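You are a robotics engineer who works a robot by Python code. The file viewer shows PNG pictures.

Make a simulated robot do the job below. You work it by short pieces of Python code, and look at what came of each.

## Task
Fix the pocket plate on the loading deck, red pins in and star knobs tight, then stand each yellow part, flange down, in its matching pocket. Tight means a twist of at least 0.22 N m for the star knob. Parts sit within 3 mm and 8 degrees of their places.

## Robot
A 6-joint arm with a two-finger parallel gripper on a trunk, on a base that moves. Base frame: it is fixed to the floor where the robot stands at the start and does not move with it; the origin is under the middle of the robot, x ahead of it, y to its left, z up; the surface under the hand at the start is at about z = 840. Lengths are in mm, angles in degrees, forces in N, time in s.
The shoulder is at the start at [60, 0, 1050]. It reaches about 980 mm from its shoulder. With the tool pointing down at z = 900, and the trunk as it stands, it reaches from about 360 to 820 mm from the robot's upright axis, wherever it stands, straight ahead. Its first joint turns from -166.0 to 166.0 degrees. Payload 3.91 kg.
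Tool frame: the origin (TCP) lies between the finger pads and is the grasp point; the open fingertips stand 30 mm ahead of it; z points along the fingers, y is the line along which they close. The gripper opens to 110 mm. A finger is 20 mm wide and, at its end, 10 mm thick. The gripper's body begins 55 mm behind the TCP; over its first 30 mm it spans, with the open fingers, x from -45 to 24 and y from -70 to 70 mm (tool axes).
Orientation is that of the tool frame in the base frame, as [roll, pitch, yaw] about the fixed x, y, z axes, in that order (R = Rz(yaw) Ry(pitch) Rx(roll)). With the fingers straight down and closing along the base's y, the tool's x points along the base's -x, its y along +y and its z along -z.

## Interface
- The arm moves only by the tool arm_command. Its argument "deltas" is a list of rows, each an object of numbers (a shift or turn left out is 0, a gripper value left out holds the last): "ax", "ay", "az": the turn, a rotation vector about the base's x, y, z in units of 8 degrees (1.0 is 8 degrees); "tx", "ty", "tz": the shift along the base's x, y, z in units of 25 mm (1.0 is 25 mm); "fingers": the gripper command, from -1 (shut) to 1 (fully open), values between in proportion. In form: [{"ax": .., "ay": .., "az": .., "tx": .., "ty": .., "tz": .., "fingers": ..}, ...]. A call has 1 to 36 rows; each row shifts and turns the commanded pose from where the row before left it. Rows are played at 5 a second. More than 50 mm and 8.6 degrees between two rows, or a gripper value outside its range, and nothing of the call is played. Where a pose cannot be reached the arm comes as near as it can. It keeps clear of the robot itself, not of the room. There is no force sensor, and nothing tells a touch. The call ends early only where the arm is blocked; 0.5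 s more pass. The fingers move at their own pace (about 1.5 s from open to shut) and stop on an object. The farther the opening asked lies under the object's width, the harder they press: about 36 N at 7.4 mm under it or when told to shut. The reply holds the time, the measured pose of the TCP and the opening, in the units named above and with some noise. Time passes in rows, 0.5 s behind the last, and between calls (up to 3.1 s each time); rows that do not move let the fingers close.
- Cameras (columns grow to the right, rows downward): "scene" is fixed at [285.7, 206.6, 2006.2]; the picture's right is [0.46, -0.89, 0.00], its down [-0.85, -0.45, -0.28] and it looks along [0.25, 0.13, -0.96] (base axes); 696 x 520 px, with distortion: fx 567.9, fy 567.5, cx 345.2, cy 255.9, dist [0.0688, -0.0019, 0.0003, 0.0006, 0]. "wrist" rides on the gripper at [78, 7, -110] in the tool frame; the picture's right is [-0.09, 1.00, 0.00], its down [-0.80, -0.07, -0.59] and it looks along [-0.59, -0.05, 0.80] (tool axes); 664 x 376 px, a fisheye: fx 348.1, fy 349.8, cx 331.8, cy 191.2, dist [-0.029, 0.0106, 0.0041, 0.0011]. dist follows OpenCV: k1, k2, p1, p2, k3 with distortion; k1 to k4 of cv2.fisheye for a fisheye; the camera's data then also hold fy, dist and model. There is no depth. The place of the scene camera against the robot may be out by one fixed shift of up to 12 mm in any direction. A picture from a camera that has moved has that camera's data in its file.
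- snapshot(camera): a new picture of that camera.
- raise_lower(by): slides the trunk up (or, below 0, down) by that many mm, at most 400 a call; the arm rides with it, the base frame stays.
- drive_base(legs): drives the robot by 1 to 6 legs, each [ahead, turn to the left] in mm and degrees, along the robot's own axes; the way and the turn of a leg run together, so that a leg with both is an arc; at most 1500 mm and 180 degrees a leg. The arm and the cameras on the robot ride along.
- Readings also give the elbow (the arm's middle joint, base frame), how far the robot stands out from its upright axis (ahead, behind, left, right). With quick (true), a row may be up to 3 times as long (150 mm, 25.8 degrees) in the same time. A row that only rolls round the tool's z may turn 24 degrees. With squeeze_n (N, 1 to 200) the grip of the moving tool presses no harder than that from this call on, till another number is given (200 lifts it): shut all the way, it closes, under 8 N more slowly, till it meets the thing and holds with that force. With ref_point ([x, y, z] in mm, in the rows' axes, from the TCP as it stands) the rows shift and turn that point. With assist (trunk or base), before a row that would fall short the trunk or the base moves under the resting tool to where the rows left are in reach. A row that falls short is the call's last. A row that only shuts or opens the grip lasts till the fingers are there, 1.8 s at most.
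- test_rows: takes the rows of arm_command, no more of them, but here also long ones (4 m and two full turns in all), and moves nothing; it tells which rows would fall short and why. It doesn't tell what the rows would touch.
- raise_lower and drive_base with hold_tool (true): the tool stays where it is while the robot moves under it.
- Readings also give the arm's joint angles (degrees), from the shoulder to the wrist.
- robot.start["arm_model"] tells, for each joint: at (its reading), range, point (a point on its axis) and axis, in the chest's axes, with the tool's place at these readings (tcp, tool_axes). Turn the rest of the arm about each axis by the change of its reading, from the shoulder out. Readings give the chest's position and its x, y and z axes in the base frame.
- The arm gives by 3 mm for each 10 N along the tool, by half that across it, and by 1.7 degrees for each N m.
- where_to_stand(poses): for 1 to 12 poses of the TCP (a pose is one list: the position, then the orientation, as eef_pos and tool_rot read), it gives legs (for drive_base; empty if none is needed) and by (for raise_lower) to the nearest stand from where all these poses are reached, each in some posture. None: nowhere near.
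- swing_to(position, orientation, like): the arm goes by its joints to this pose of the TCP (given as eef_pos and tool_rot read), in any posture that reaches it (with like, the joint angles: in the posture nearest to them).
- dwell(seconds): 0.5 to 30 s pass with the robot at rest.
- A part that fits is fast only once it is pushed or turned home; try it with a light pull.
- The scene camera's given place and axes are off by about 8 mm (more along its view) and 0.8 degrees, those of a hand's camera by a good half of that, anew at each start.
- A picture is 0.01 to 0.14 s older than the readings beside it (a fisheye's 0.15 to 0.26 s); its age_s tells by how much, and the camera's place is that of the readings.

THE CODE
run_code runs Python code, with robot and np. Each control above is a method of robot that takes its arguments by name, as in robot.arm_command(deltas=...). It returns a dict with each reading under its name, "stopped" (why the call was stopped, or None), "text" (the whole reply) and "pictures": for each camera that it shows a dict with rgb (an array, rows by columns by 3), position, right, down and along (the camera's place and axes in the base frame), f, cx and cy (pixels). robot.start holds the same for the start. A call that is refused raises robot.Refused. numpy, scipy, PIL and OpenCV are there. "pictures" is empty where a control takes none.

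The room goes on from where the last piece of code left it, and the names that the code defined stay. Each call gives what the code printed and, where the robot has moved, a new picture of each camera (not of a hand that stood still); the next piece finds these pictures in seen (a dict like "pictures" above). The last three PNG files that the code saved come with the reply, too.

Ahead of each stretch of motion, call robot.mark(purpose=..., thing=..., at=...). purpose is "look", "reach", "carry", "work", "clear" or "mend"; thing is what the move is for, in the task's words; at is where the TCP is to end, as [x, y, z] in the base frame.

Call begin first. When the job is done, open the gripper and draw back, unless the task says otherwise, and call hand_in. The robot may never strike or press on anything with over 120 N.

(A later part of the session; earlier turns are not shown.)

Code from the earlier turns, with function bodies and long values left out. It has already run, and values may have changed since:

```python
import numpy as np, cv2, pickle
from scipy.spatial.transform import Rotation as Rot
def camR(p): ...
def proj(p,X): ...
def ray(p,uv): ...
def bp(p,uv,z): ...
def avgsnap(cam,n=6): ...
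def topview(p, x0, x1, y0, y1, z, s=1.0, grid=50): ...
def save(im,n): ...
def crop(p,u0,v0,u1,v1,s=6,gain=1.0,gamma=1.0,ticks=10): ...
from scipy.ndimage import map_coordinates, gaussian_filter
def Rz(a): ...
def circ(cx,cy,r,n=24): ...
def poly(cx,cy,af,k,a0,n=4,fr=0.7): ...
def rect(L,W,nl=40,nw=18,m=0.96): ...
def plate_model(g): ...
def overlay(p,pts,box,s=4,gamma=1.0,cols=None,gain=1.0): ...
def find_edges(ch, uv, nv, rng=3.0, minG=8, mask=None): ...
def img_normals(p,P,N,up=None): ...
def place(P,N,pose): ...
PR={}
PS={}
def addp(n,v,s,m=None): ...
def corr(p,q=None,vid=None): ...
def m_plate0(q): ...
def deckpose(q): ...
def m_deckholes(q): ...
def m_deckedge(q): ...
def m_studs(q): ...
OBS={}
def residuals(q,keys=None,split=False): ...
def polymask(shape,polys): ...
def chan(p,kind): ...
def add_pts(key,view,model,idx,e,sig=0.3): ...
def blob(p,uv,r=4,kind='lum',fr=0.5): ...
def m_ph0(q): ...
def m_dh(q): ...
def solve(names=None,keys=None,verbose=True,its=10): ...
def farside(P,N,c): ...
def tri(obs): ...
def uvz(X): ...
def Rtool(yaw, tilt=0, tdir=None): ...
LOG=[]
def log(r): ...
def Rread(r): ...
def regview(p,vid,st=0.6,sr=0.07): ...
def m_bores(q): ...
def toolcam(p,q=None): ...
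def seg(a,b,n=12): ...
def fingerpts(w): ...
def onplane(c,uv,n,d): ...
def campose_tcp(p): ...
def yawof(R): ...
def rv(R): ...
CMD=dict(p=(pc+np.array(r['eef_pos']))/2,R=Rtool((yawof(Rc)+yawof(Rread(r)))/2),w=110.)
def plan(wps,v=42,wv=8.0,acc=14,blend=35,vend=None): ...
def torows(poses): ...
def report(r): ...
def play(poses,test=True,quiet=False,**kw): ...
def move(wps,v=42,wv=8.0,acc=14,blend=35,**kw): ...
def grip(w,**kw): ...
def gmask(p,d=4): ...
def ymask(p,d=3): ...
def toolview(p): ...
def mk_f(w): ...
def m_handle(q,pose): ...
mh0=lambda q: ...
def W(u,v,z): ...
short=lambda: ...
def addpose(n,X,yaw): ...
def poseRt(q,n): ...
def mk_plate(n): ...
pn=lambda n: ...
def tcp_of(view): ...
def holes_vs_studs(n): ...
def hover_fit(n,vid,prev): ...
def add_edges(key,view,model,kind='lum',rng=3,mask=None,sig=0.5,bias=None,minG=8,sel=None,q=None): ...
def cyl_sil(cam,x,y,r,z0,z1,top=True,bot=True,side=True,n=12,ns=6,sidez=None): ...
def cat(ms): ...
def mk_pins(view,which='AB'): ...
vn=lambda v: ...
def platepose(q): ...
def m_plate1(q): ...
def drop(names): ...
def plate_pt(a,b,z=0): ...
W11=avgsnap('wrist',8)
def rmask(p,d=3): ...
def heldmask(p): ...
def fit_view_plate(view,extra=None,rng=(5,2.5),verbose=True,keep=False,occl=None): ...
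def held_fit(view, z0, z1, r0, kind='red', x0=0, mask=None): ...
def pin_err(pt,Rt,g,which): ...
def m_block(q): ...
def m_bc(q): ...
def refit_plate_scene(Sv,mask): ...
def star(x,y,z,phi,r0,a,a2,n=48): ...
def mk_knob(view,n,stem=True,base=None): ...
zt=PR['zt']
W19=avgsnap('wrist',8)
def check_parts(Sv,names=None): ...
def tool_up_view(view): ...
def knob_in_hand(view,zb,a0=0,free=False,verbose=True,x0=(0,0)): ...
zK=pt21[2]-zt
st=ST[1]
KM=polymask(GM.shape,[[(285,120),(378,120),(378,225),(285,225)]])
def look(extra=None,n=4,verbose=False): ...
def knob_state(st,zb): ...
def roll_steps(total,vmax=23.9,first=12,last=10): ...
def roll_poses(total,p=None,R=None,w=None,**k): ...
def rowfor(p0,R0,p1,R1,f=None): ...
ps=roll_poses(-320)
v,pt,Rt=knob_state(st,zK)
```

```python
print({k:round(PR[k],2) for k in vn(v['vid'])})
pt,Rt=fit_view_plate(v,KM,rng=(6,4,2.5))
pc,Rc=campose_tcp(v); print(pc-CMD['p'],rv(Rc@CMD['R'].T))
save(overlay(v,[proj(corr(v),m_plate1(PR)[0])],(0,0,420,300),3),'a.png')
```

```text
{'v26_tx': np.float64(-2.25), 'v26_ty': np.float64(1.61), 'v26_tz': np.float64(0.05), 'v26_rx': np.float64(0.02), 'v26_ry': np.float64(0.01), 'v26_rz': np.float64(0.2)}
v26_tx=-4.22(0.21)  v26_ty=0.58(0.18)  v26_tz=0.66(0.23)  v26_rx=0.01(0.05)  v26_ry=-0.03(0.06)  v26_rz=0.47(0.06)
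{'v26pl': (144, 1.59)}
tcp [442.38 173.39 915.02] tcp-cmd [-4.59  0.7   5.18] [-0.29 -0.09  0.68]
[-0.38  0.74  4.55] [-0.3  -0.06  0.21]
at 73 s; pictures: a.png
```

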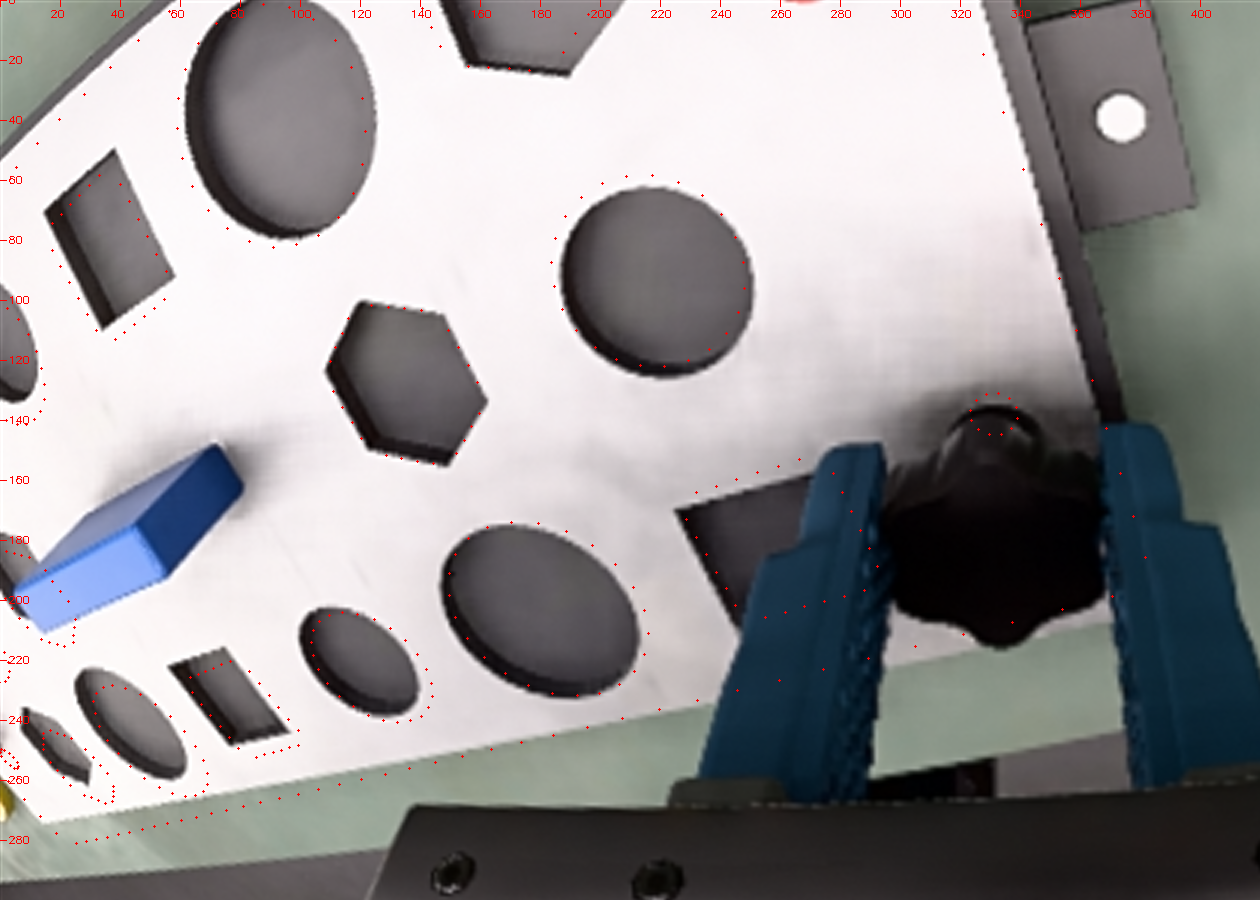

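```python
def spin_view(v,a):
    pc,Rc=campose_tcp(v); R=Rz(a); o=dict(v)
    o.update(position=pc+R@(np.asarray(v['position'])-pc),right=R@v['right'],down=R@v['down'],along=R@v['along']); return o
def despin(v,extra,rng=np.arange(-8,8.1,0.25)):
    for k in vn(v['vid']): PR[k]=0.
    P,N=m_plate1(PR); M=heldmask(v)|extra; ch=gaussian_filter(chan(v,'lum'),1.0); sc=[]
    for a in rng:
        c=corr(spin_view(v,a)); u1=proj(c,P-0.7*N);u2=proj(c,P+0.7*N); uu=np.round(u1).astype(int)
        ok=(uu[:,0]>2)&(uu[:,0]<660)&(uu[:,1]>2)&(uu[:,1]<372); ok[ok]&=~M[uu[ok,1],uu[ok,0]]
        sc.append((map_coordinates(ch,[u1[ok,1],u1[ok,0]],order=1)-map_coordinates(ch,[u2[ok,1],u2[ok,0]],order=1)).mean() if ok.sum()>10 else 0)
    a=rng[int(np.argmax(sc))]; PS[v['vid']+'_rz']=(0,0.4); return spin_view(v,a),a
def knob_state(st,zb,v=None,inhand=True):
    v=v or look(); v,a=despin(v,KM); pt,Rt=fit_view_plate(v,KM,verbose=False)
    g=knob_in_hand(v,zb,verbose=False)[0] if inhand else None
    print('spin',a,'tcp',pt,'tcp-cmd',pt-CMD['p'],'rot',rv(Rt@CMD['R'].T),'stud in tool',(Rt.T@(st-pt))[:2],'knob in tool',g,'knob base above plate %.2f'%(pt[2]-zb-platepose(PR)[2]))
    return v,pt,Rt
v,pt,Rt=knob_state(st,zK,v)
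save(overlay(v,[proj(corr(v),m_plate1(PR)[0])],(0,0,420,300),2),'a.png')
```

```text
spin 3.0 tcp [446.95 173.29 914.09] tcp-cmd [-0.02  0.59  4.25] rot [-0.26 -0.07  3.31] stud in tool [-0.21 -0.15] knob in tool [ 0.05 -0.05 43.56 -0.73] knob base above plate 5.19
at 73 s; pictures: a.png
```

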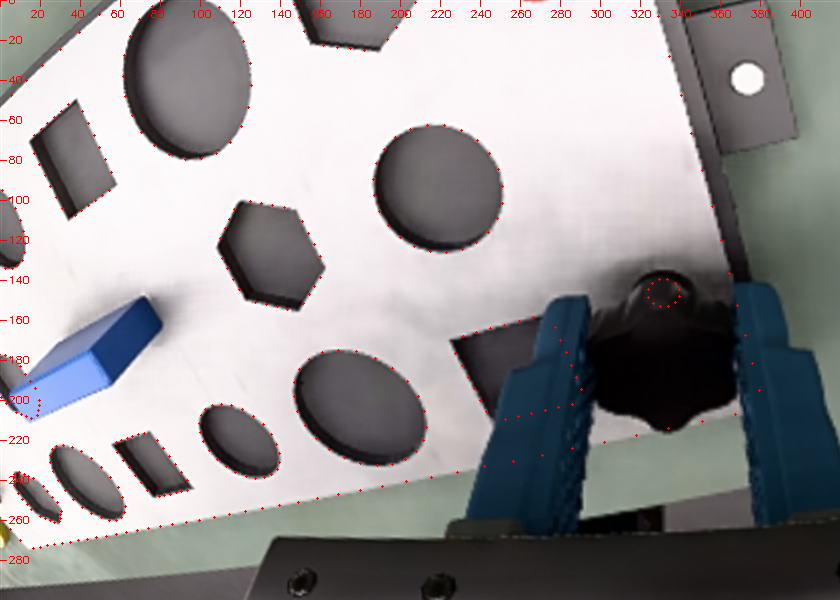

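```python
def roll_steps(total,vmax=23.9,head=(14,),tail=(14,5)):
    a=abs(total); ht=sum(head)+sum(tail)
    if a<=ht+10:
        n=int(np.ceil(a/8)); st_=[a/n]*n
    else:
        n=int(np.ceil((a-ht)/vmax)); st_=list(head)+[(a-ht)/n]*n+list(tail)
    return [np.sign(total)*s for s in st_]
TURN=[320.]
def stroke(back=300,fwd=300,**kw):
    p,R=CMD['p'],CMD['R']
    ps=[(p,R,44.)]+roll_poses(back,p,R,44.); R=ps[-1][1]
    ps+=[(p,R,0.)]
    if fwd: ps+=roll_poses(-fwd,p,R,0.)
    TURN[0]+=fwd
    return play(ps,**kw)
def knob_world(v,st,a0):
    # knob on the stud, seen from a located view: height of its base and lobe direction
    addp('gx',st[0],0.15);addp('gy',st[1],0.15);addp('ga',a0,15);addp('gz',KZ[0],3)
    for it in range(3):
        m=mk_knob(v,'g',False,'gz'); add_edges('g',v,m,'dark',rng=4,minG=5,mask=gmask(v,2)); solve(['gx','gy','ga','gz'],['g'],verbose=False)
    KZ[0]=PR['gz']; o=(PR['gz']-platepose(PR)[2],PR['ga']-a0); pts=proj(corr(v),m(PR)[0]); del OBS['g']; drop(['gx','gy','ga','gz']); return o,pts
KZ=[platepose(PR)[2]+5.2]
def knob_check(st,show=False):
    v=look(); v,a=despin(v,KM); pt,Rt=fit_view_plate(v,KM,verbose=False)
    o,pts=knob_world(v,st,yawof(Rt))
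    print('turned',TURN[0],'spin',a,'tcp-cmd',pt-CMD['p'],'stud in tool',(Rt.T@(st-pt))[:2],'knob base above plate %.2f, angle in hand %.1f'%o)
    if show: save(overlay(v,[pts],(260,100,400,230),5,gamma=.6),'b.png')
    return v
v,a=despin(look(),KM); pt,Rt=fit_view_plate(v,KM,verbose=False); print(knob_world(v,st,yawof(Rt))[0])
r=stroke(); KZ[0]-=.83; v=knob_check(st,True)
```

```text
(np.float64(4.78320557796701), np.float64(-0.89708809368571))
t=80.8 cmd=[446.97 172.7  909.84] yaw=-180.0 err=[ 0.23 -1.3   0.46] rot=[-0.2 -0.  -0. ] grip=32.4 j=[40.0, 20.2, 0.0, 128.5, -0.3, 31.2, 155.9] stopped=None
turned 620.0 spin 0.0 tcp-cmd [0.17 0.51 0.22] stud in tool [-0.32 -0.22] knob base above plate 3.72, angle in hand 0.1
at 81 s; pictures: scene, wrist, b.png
```

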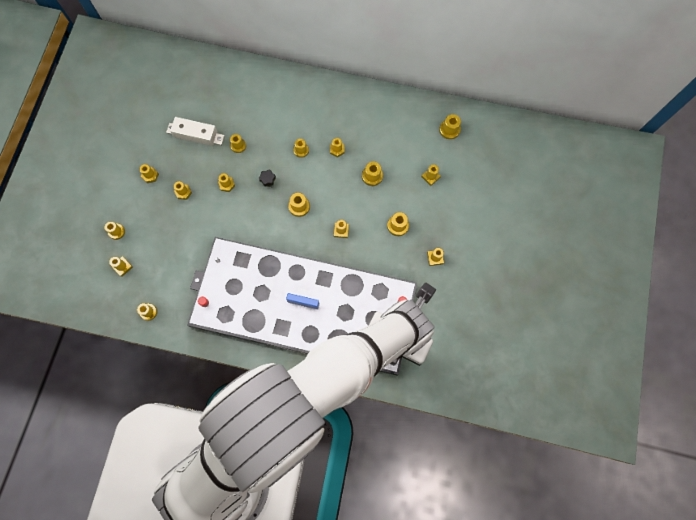

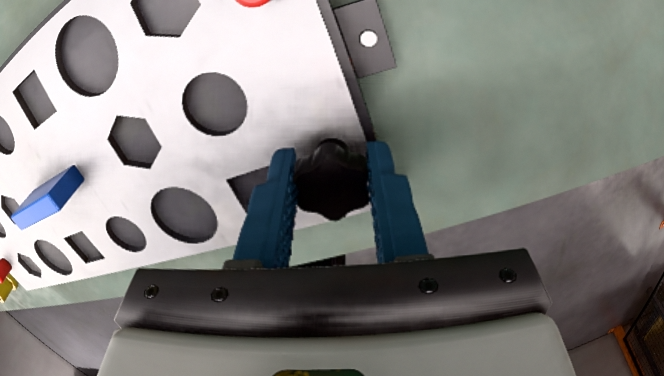

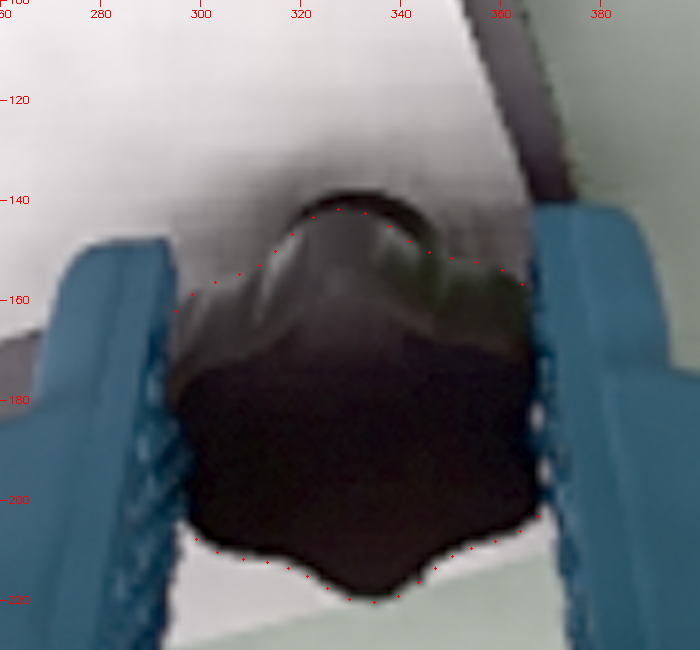

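```python
for i in range(2):
    r=stroke(); KZ[0]-=.85; v=knob_check(st,i==1)
```

```text
t=89.4 cmd=[446.97 172.7  909.84] yaw=-180.0 err=[ 0.63 -0.2   2.26] rot=[0.  0.  0.2] grip=32.4 j=[40.1, 20.0, 0.0, 128.4, 0.1, 31.5, 155.3] stopped=None
turned 920.0 spin -0.75 tcp-cmd [-0.27  0.59  2.1 ] stud in tool [ 0.09 -0.05] knob base above plate 2.62, angle in hand -1.4
t=98.0 cmd=[446.97 172.7  909.84] yaw=-180.0 err=[0.73 0.4  0.96] rot=[-0.1  0.1  0.2] grip=32.4 j=[40.0, 20.2, 0.0, 128.4, -0.2, 31.4, 155.6] stopped=None
turned 1220.0 spin -0.25 tcp-cmd [-0.16  0.55  0.33] stud in tool [ 0.05 -0.13] knob base above plate 1.54, angle in hand -0.2
at 98 s; pictures: scene, wrist, b.png
```

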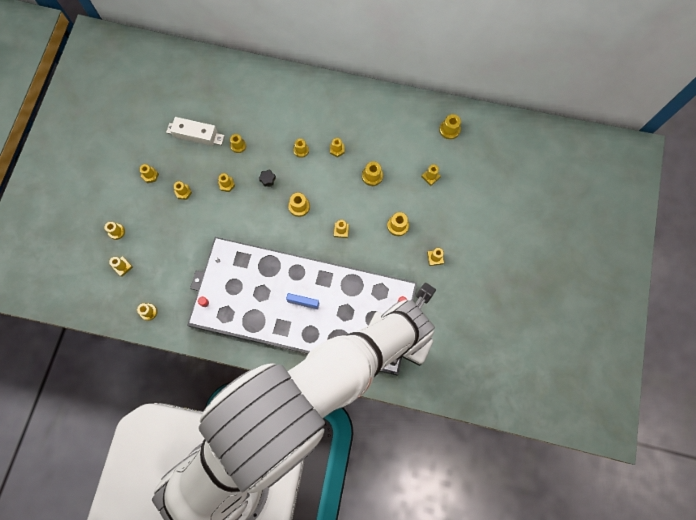

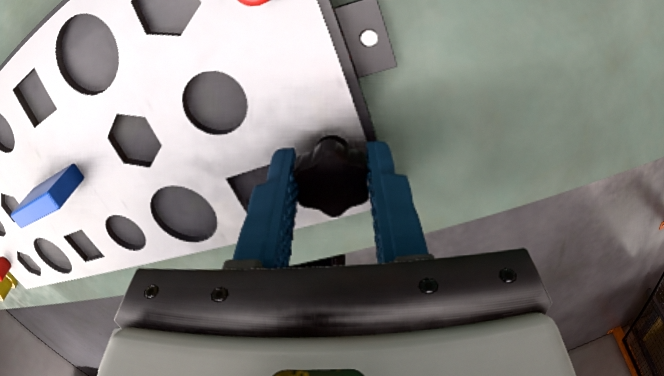

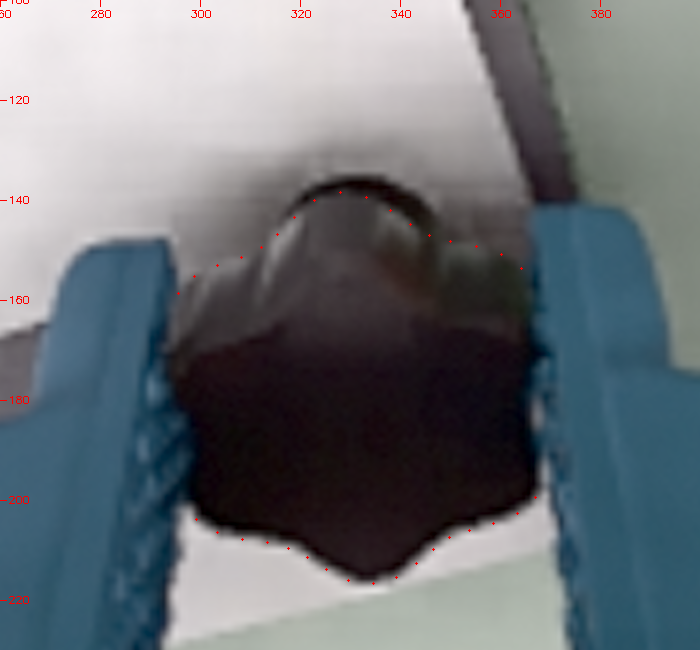

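```python
r=stroke(); KZ[0]-=1.05; v=knob_check(st)
```

```text
t=106.1 cmd=[446.97 172.7  909.84] yaw=-180.0 err=[-0.37 -0.3   2.36] rot=[-0.1  0.2  0.7] grip=32.3 j=[40.1, 20.0, 0.0, 128.4, -0.2, 31.6, 155.1] stopped=None
turned 1520.0 spin 0.5 tcp-cmd [-0.73  0.4   2.15] stud in tool [ 0.59 -0.26] knob base above plate -2.74, angle in hand -1.6
at 106 s; pictures: scene, wrist
```

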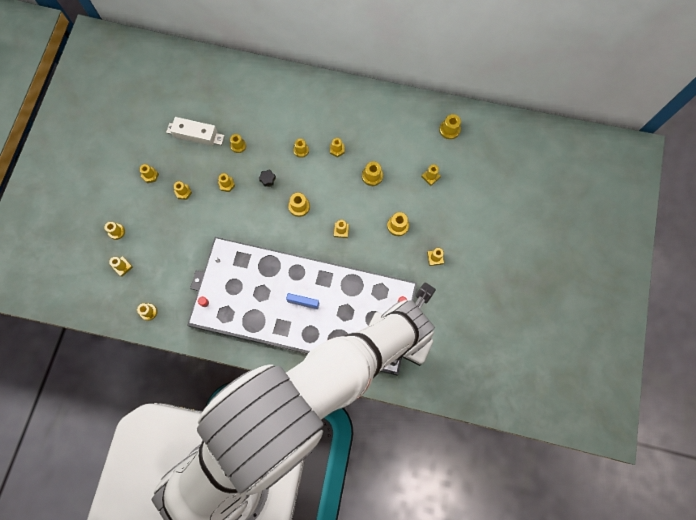

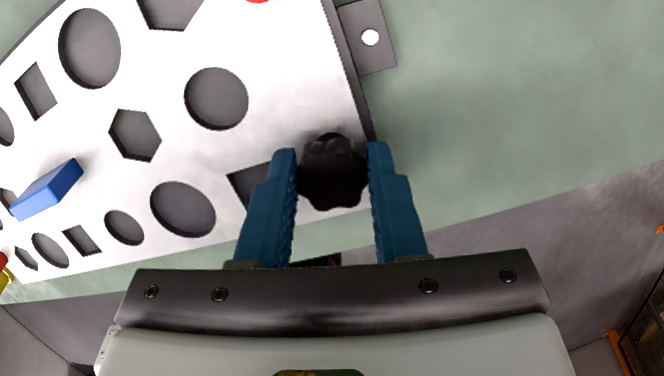

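```python
pt,Rt=tcp_of(v); pc,Rc=campose_tcp(seen['wrist'])
print('yaw lag: picture',rv(Rt@CMD['R'].T),'camera reading',rv(Rc@CMD['R'].T))
for a0 in(20,30,40):
    KZ[0]=platepose(PR)[2]+0.5; o,pts=knob_world(v,st,yawof(Rt)+a0); print(a0,o[0],a0+o[1])
save(overlay(v,[pts],(260,100,400,230),6,gamma=.5),'b.png')
for l in LOG[-6:]: print(l['clock'],l['tool_rot'],l['joint angles'],l['grip_width'])
```

```text
yaw lag: picture [-0.14  0.12  0.97] camera reading [-0.08  0.05  0.54]
20 0.79214728708655 35.25152598816561
30 0.794524600312343 35.30680973449273
40 0.7944963793843272 35.32405180358663
69.3 [179.9, -0.1, -40.3] [40.0, 19.7, 0.0, 128.2, -0.3, 32.0, -164.0] 32.4
72.7 [179.9, -0.2, 0.2] [40.0, 19.8, 0.0, 128.4, -0.1, 31.7, 155.4] 32.4
80.8 [179.8, 0.0, 0.0] [40.0, 20.2, 0.0, 128.5, -0.3, 31.2, 155.9] 32.4
89.4 [-180.0, 0.0, 0.2] [40.1, 20.0, 0.0, 128.4, 0.1, 31.5, 155.3] 32.4
98.0 [179.9, 0.1, 0.2] [40.0, 20.2, 0.0, 128.4, -0.2, 31.4, 155.6] 32.4
106.1 [179.9, 0.2, 0.7] [40.1, 20.0, 0.0, 128.4, -0.2, 31.6, 155.1] 32.3
at 106 s; pictures: b.png
```

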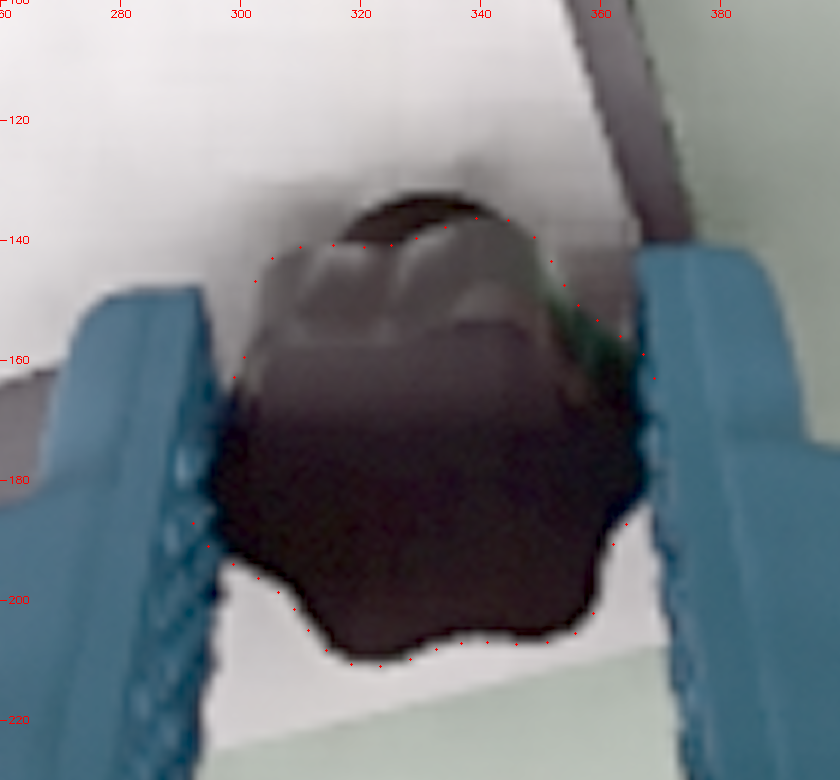

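```python
def m_deckbot(q):
    P,N=rect(q['dL'],q['dW'],60,30); ps=deckpose(q); ps[2]=q['zt']; return place(P,N,ps)
def m_platebot(q):
    P,N,I=plate_model(q); ps=platepose(q); ps[2]-=q['th']; return place(P,N,ps)
def m_plate0bot(q):
    P,N,I=plate_model(q); return place(P,N,[q['p0x'],q['p0y'],q['zt'],q['p0a']])
vis=lambda c,P,N:((P-c['position'])*N).sum(1)<0
c=corr(W19); P,N=m_deckbot(PR); P2,N2=m_platebot(PR); P3,N3=m_deckedge(PR)
a=overlay(W19,[proj(c,P[vis(c,P,N)]),proj(c,P2[vis(c,P2,N2)]),proj(c,P3),proj(c,m_plate1(PR)[0])],(445,100,645,240),6,gamma=.5)
save(a,'a.png')
c=corr(W11); a=overlay(W11,[proj(c,P[vis(c,P,N)]),proj(c,P2[vis(c,P2,N2)]),proj(c,P3),proj(c,m_plate1(PR)[0])],(200,10,400,130),6,gamma=.5)
save(a,'b.png')
```

```text
at 106 s; pictures: a.png, b.png
```

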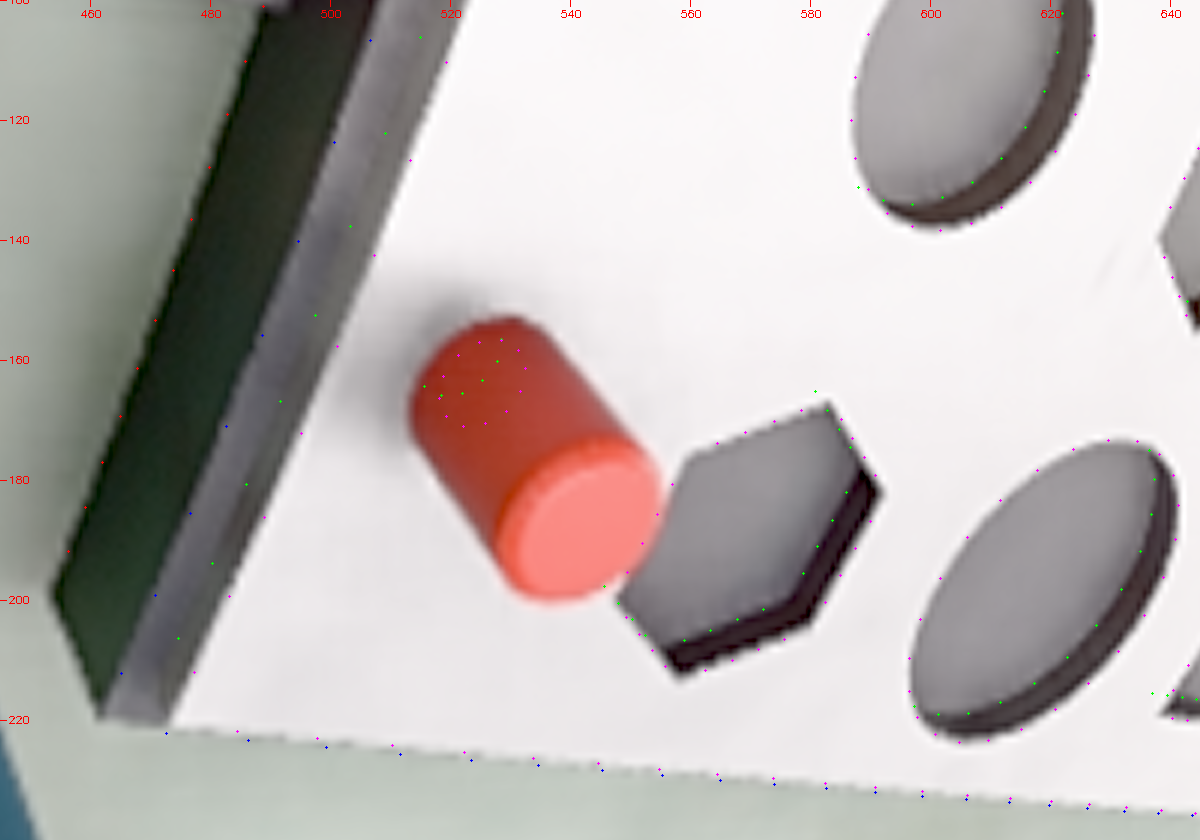

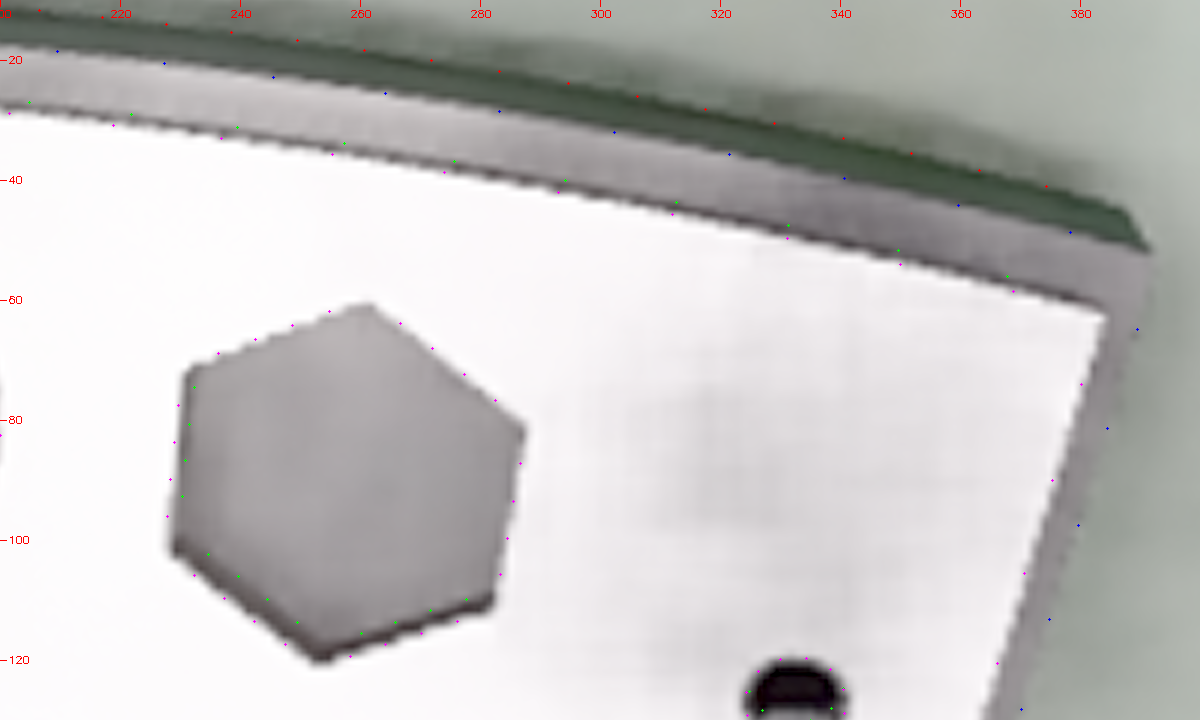

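```python
def twist_state(st,a_guess):
    v=look(n=8); v,a=despin(v,KM,np.arange(-2,2.1,.25)); pt,Rt=fit_view_plate(v,KM,verbose=False); pc,Rc=campose_tcp(seen_w())
    o,pts=knob_world(v,st,a_guess)
    print('yaw lag: picture %.2f camera reading %.2f tool_rot %.2f'%(rv(Rt@CMD['R'].T)[2],rv(Rc@CMD['R'].T)[2],rv(Rread(LOG[-1])@CMD['R'].T)[2]),'knob height %.2f world angle %.2f'%(o[0],a_guess+o[1]),'tcp-cmd',pt-CMD['p'])
    return v,a_guess+o[1]
def seen_w(): return robot.snapshot(camera='wrist')['pictures']['wrist']
v,ka=twist_state(st,yawof(Rt)+35)
p,R=CMD['p'],CMD['R']
r=play([(p,Rz(-a)@R,0.) for a in(0.5,1.0)])
v,ka=twist_state(st,ka)
```

```text
yaw lag: picture 0.97 camera reading 0.54 tool_rot 0.70 knob height 0.80 world angle -143.67 tcp-cmd [-0.73  0.4   2.15]
t=106.7 cmd=[446.97 172.7  909.84] yaw=179.0 err=[-0.37 -0.3   2.36] rot=[-0.1  0.1  1. ] grip=32.2 j=[40.0, 20.0, 0.0, 128.4, -0.3, 31.8, 155.8] stopped=None
yaw lag: picture 1.14 camera reading 0.91 tool_rot 1.00 knob height 0.80 world angle -143.22 tcp-cmd [-0.68  0.51  2.41]
at 107 s; pictures: scene, wrist
```

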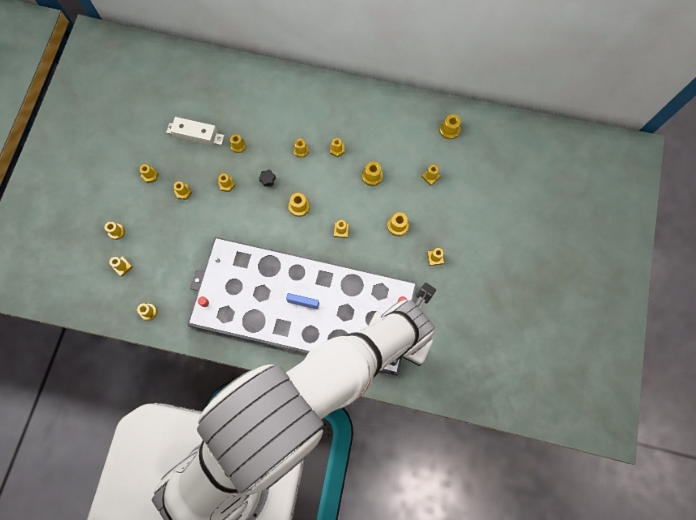

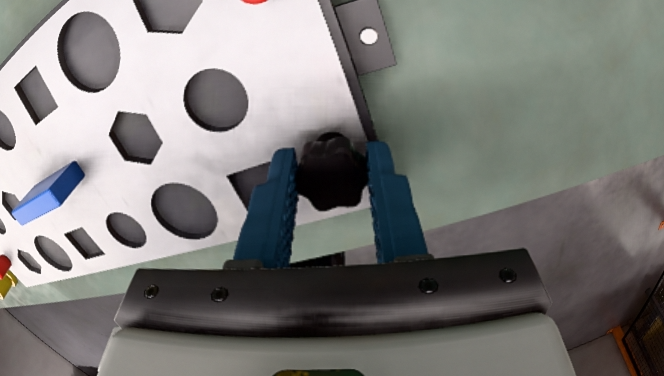

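```python
def soft(ps,fr=0.85):
    a=ps[-2] if len(ps)>1 else (CMD['p'],CMD['R'],CMD['w']); b=ps[-1]
    mid=(a[0]+(b[0]-a[0])*fr,Rot.from_rotvec(np.radians(rv(b[1]@a[1].T))*fr).as_matrix()@a[1],b[2])
    return ps[:-1]+[mid,b]
robot.mark(purpose='clear',thing='star knob',at=(CMD['p']+[0,0,50]).tolist())
r=grip(46.)
g=np.array([PR['k2x'],PR['k2y'],zt+44])-[-1.0,0.6,1.2]; R1=Rtool(PR['k2a']-60)
robot.mark(purpose='reach',thing='star knob',at=g.tolist())
p=CMD['p'].copy()
ps=soft(plan([dict(p=p+[0,0,52],b=20,v=26),dict(p=g+[0,0,72],R=R1,b=25,w=50),dict(p=g+[0,0,27],v=18)],wv=8.4,acc=12))
r=play(ps)
v=look(n=6); S27=avgsnap('scene',8)
uv=proj(corr(v),m_bores(PR))
save(overlay(v,[proj(corr(v),mk_knob(v,'k2')(PR)[0]),uv,proj(corr(v),m_plate1(PR)[0])],(0,0,664,376),2,gamma=.7),'b.png')
```

```text
t=108.2 cmd=[446.97 172.7  909.84] yaw=179.0 err=[-0.37  0.7   1.26] rot=[-0.1  0.  -0. ] grip=46.3 j=[40.1, 20.2, 0.0, 128.4, 0.0, 31.4, 156.5] stopped=None
t=113.0 cmd=[648.86 566.94 908.27] yaw=-51.9 err=[ 0.34 -1.14  1.23] rot=[ 0.2 -0.1 -0.1] grip=49.7 j=[-6.4, 42.4, 0.0, 86.9, 0.2, 50.5, 73.8] stopped=None
at 113 s; pictures: scene, wrist, b.png
```

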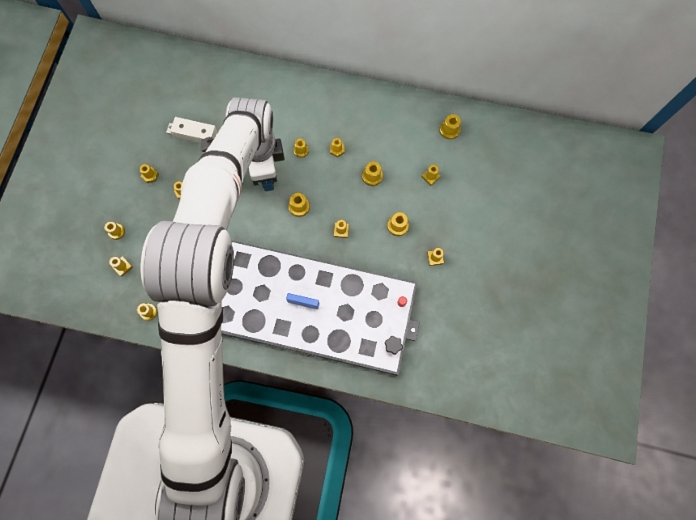

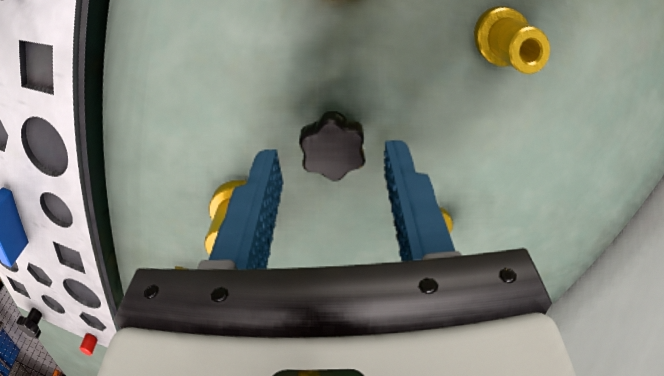

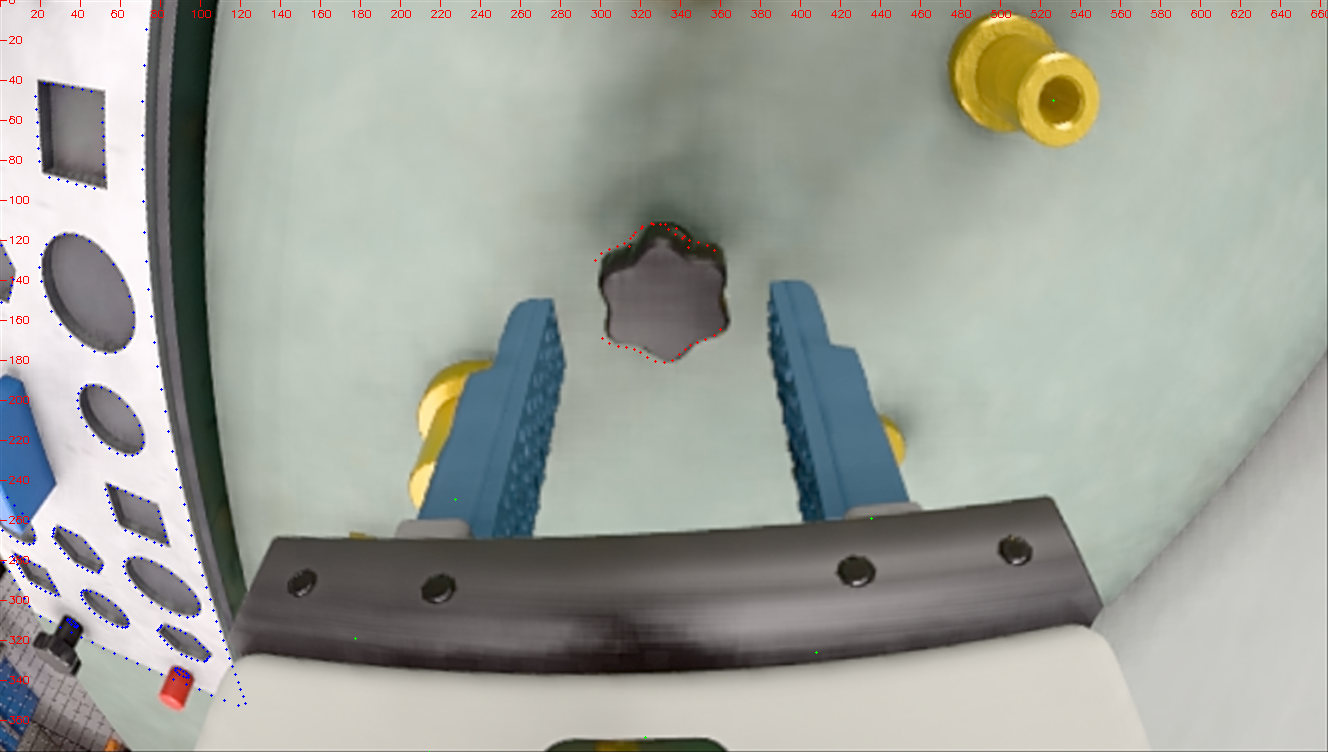

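```python
pt,Rt=fit_view_plate(v)
for it in range(2):
    add_edges('kn',v,mk_knob(v,'k2',True),'dark',rng=4,minG=8,mask=gmask(v)); solve(['k2x','k2y','k2a'],['kn'],verbose=it==1)
del OBS['kn']
off=pt-CMD['p']; g=np.array([PR['k2x'],PR['k2y'],zt+44])-off; print(g-CMD['p'])
assert np.linalg.norm((g-CMD['p'])[:2])<4
ps=plan([dict(p=g,w=42)],v=12,acc=8); ps.append((g,CMD['R'],0.))
r=play(ps)
v=look(n=6); pt,Rt=fit_view_plate(v)
zK2=pt[2]-zt; gK,pts=knob_in_hand(v,zK2); print(gK)
```

```text
v34_tx=-0.64(0.24)  v34_ty=-0.61(0.14)  v34_tz=-0.08(0.27)  v34_rx=-0.10(0.03)  v34_ry=0.02(0.05)  v34_rz=-0.01(0.03)
{'v34pl': (264, 0.18)}
tcp [648.75 567.07 910.14] tcp-cmd [-0.11  0.13  1.86] [ 0.25 -0.14 -0.11]
k2x=648.53(0.08)  k2y=568.00(0.08)  k2a=8.01(0.63)
{'kn': (39, 0.89)}
[ -0.22   0.93 -27.66]
t=114.9 cmd=[648.64 567.87 880.61] yaw=-51.9 err=[ 0.76 -0.77  1.29] rot=[ 0.22  0.04 -0.1 ] grip=32.2 j=[-6.5, 44.8, 0.0, 87.3, 0.3, 47.8, 73.9] stopped=None
v35_tx=1.18(0.25)  v35_ty=-0.70(0.17)  v35_tz=-0.98(0.27)  v35_rx=-0.06(0.03)  v35_ry=-0.04(0.05)  v35_rz=-0.02(0.03)
{'v35pl': (239, 0.17)}
tcp [648.77 568.04 881.45] tcp-cmd [0.12 0.17 0.84] [ 0.17 -0.03 -0.1 ]
gx=-0.27(0.08)  gy=-0.20(0.12)  ga=0.80(0.69)
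{'g': (26, 1.12)}
[ 0.27 -0.2  42.97  0.8 ]
at 115 s; pictures: scene, wrist
```

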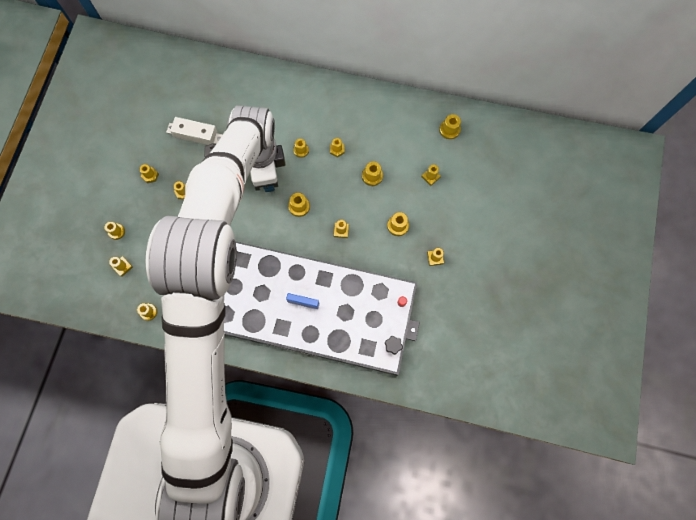

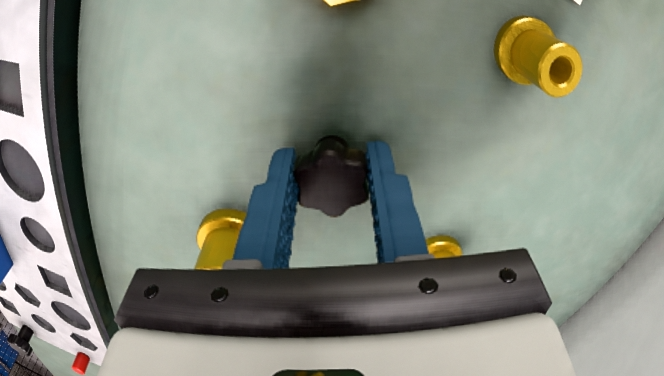

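```python
st=m_studs(PR)[0]; R1=Rtool(45)
tgt=np.array([st[0],st[1],st[2]+zK2+6])-R1@np.array([gK[0],0,0])-[-0.7,0.4,1.6]
robot.mark(purpose='carry',thing='star knob',at=[st[0],st[1],platepose(PR)[2]+zK2+6])
p=CMD['p'].copy()
ps=soft(plan([dict(p=p+[0,0,66],b=25,v=26),dict(p=tgt+[0,0,20],R=R1,b=14),dict(p=tgt,v=10)],v=40,wv=8.4,acc=12))
r=play(ps)
v,pt,Rt=knob_state(st,zK2)
c=corr(v)
save(overlay(v,[proj(c,m_plate1(PR)[0]),proj(c,circ(st[0],st[1],3,16)[0]+[0,0,st[2]])],(260,90,400,230),6,gamma=.7),'b.png')
```

```text
t=119.4 cmd=[442.33 567.32 931.45] yaw=45.0 err=[ 0.57 -0.82  1.85] rot=[ 0.07 -0.07 -0.1 ] grip=32.2 j=[-17.1, 20.2, 0.0, 123.2, 0.0, 36.6, -12.3] stopped=None
spin -0.5 tcp [442.14 568.86 932.63] tcp-cmd [-0.19  1.54  1.18] rot [ 0.09 -0.04 -0.14] stud in tool [ 1.52 -0.48] knob in tool [ 0.31 -0.2  42.97  0.85] knob base above plate 24.32
at 119 s; pictures: scene, wrist, b.png
```

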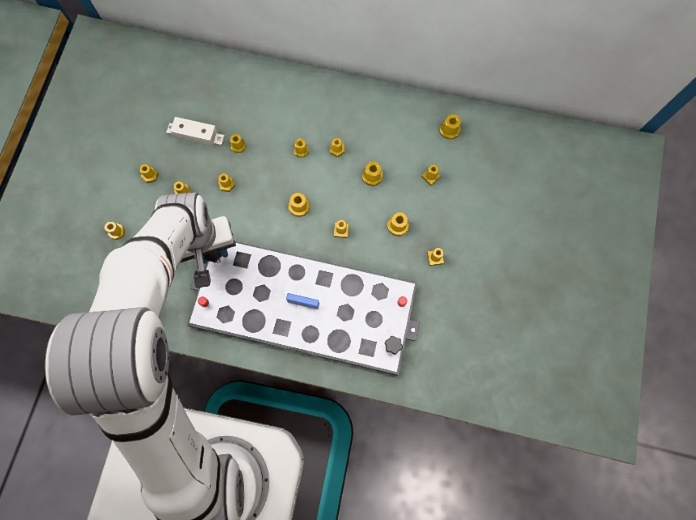

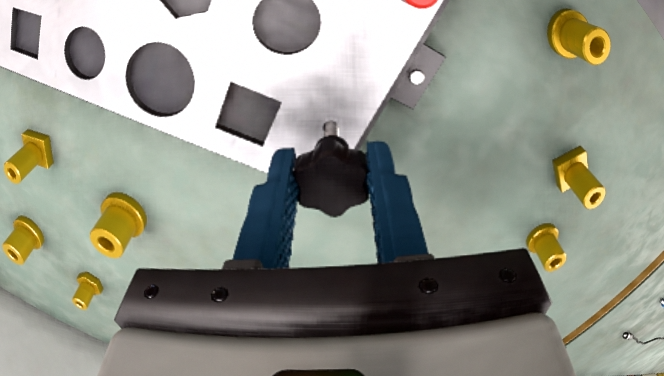

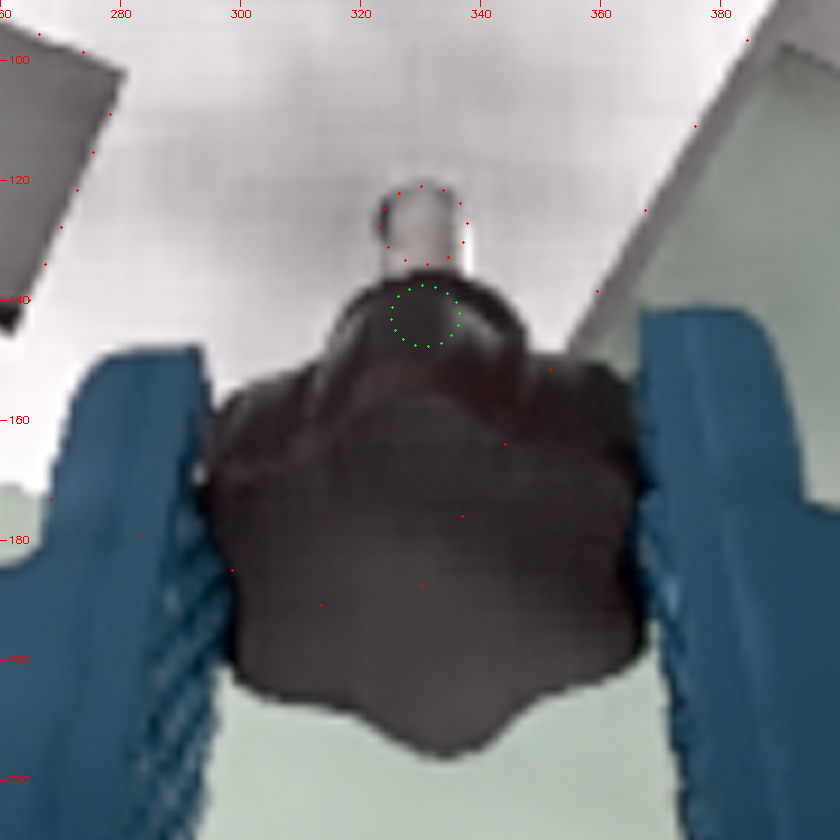

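```python
robot.mark(purpose='work',thing='star knob',at=[st[0],st[1],platepose(PR)[2]+zK2+1])
d=Rt@np.array([1.15,-0.4,0]); d[2]=0; p=CMD['p'].copy()
r=play(soft(plan([dict(p=p+d+[0,0,-2.5],b=1),dict(p=p+d+[0,0,-11])],v=3.5,acc=3)))
v,pt,Rt=knob_state(st,zK2)
assert pt[2]-CMD['p'][2]<3.2
h=pt[2]-zK2-platepose(PR)[2]
r=play(soft(plan([dict(p=CMD['p']+[0,0,-(h-6.3+2.8)])],v=3.5,acc=3)))
v,pt,Rt=knob_state(st,zK2)
```

```text
t=120.5 cmd=[441.8  566.23 920.45] yaw=45.0 err=[-0.8  -1.13  1.25] rot=[ 0.07 -0.07 -0.1 ] grip=32.2 j=[-17.0, 21.4, 0.0, 123.7, 0.0, 34.9, -12.4] stopped=None
spin 0.5 tcp [441.67 567.19 922.51] tcp-cmd [-0.13  0.97  2.06] rot [ 0.26 -0.05 -0.07] stud in tool [0.08 0.3 ] knob in tool [ 0.3  -0.13 42.97  0.53] knob base above plate 14.20
t=121.7 cmd=[441.8  566.23 909.75] yaw=45.0 err=[0.5  0.97 5.25] rot=[ 0.14 -0.14 -0.1 ] grip=32.2 j=[-17.1, 22.3, 0.0, 123.9, 0.1, 33.8, -12.4] stopped=None
spin 0.0 tcp [441.35 567.55 914.42] tcp-cmd [-0.44  1.32  4.67] rot [ 0.26 -0.1  -0.11] stud in tool [ 0.09 -0.14] knob in tool [ 0.37 -0.03 42.97 -0.08] knob base above plate 6.11
at 122 s; pictures: scene, wrist
```

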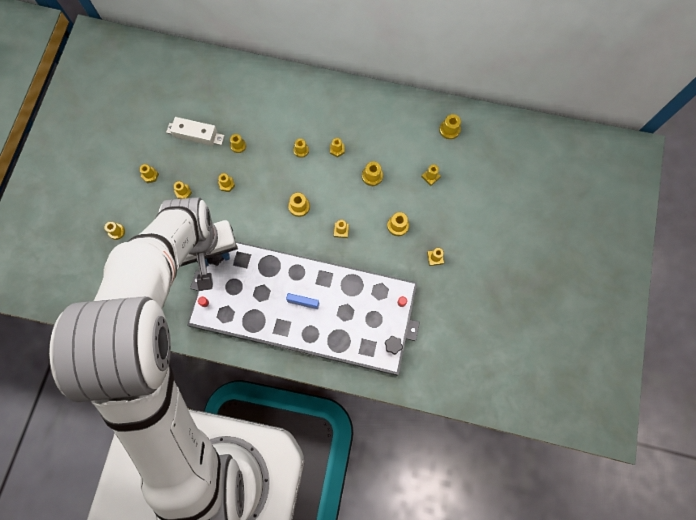

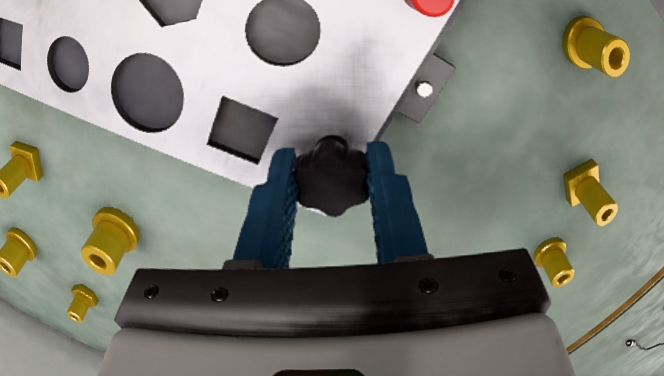

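```python
TURN[0]=178.
r=play(roll_poses(-178))
KZ[0]=platepose(PR)[2]+5.3
def knob_check2(st,a_start):
    v=look(); v,a=despin(v,KM); pt,Rt=fit_view_plate(v,KM,verbose=False)
    best=None
    for da in(0,20,40):
        z0=KZ[0]; o,pts=knob_world(v,st,a_start-TURN[0]+da); print('   start',da,'height %.2f slip %.1f'%(o[0],o[1]+da)); KZ[0]=z0
    print('turned',TURN[0],'spin',a,'tcp-cmd',pt-CMD['p'],'stud in tool',(Rt.T@(st-pt))[:2],'lag %.2f'%rv(Rt@CMD['R'].T)[2])
    return v
v=knob_check2(st,45)
r=stroke(320,320); KZ[0]-=1.12; v=knob_check2(st,45)
```

```text
t=124.1 cmd=[441.8  566.23 909.75] yaw=-133.0 err=[0.   0.27 4.15] rot=[-0.21 -0.08  0.2 ] grip=32.2 j=[-17.2, 22.4, 0.0, 123.8, -0.2, 33.9, 165.6] stopped=None
   start 0 height 4.89 slip 2.4
   start 20 height 4.81 slip 2.2
   start 40 height 6.14 slip 52.6
turned 178.0 spin 1.75 tcp-cmd [-0.13  1.23  4.12] stud in tool [-0.04 -0.28] lag 1.74
t=132.8 cmd=[441.8  566.23 909.75] yaw=-133.0 err=[ 0.    0.57 -1.55] rot=[-0.06 -0.21 -0.2 ] grip=32.0 j=[-17.2, 22.7, 0.0, 124.2, -0.3, 33.0, 166.2] stopped=None
   start 0 height 3.58 slip 0.9
   start 20 height 3.59 slip 0.6
   start 40 height 4.57 slip 57.0
turned 498.0 spin 0.0 tcp-cmd [-0.6   0.64 -0.9 ] stud in tool [ 0.69 -0.36] lag -0.26
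at 133 s; pictures: scene, wrist
```

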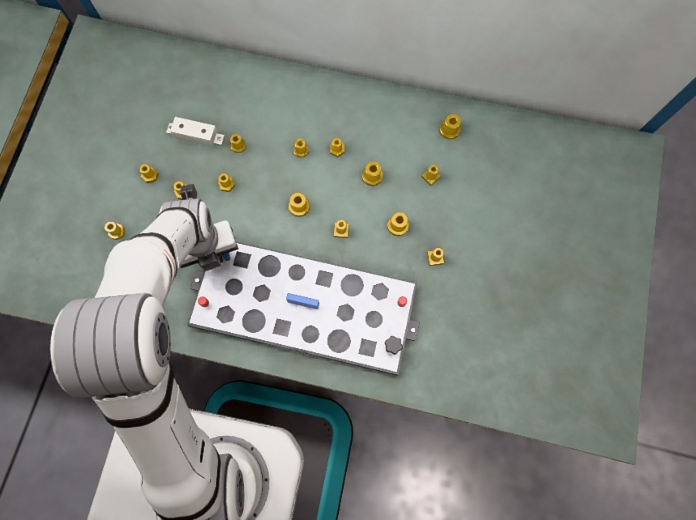

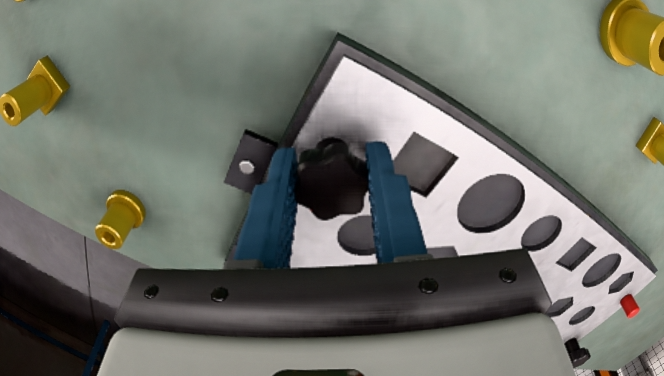

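```python
for i in range(2):
    r=stroke(320,320); KZ[0]-=1.12; v=knob_check2(st,45)
```

```text
t=141.2 cmd=[441.8  566.23 909.75] yaw=-133.0 err=[0.1  0.17 1.55] rot=[-0.  -0.  -0.2] grip=32.0 j=[-17.1, 22.6, 0.0, 123.9, 0.1, 33.5, 165.8] stopped=None
   start 0 height 2.61 slip 3.1
   start 20 height 2.64 slip 2.5
   start 40 height 2.65 slip 63.0
turned 818.0 spin 3.0 tcp-cmd [0.19 1.46 1.7 ] stud in tool [-0.47 -0.32] lag 2.72
t=149.9 cmd=[441.8  566.23 909.75] yaw=-133.0 err=[-0.1   0.07  1.45] rot=[-0.14 -0.15  0.  ] grip=32.5 j=[-17.2, 22.6, 0.0, 123.9, -0.4, 33.4, 166.2] stopped=None
   start 0 height 1.48 slip 0.1
   start 20 height 1.48 slip 0.1
   start 40 height 1.89 slip 57.5
turned 1138.0 spin 0.0 tcp-cmd [-0.05  1.44  1.65] stud in tool [-0.31 -0.26] lag -0.26
at 150 s; pictures: scene, wrist
```

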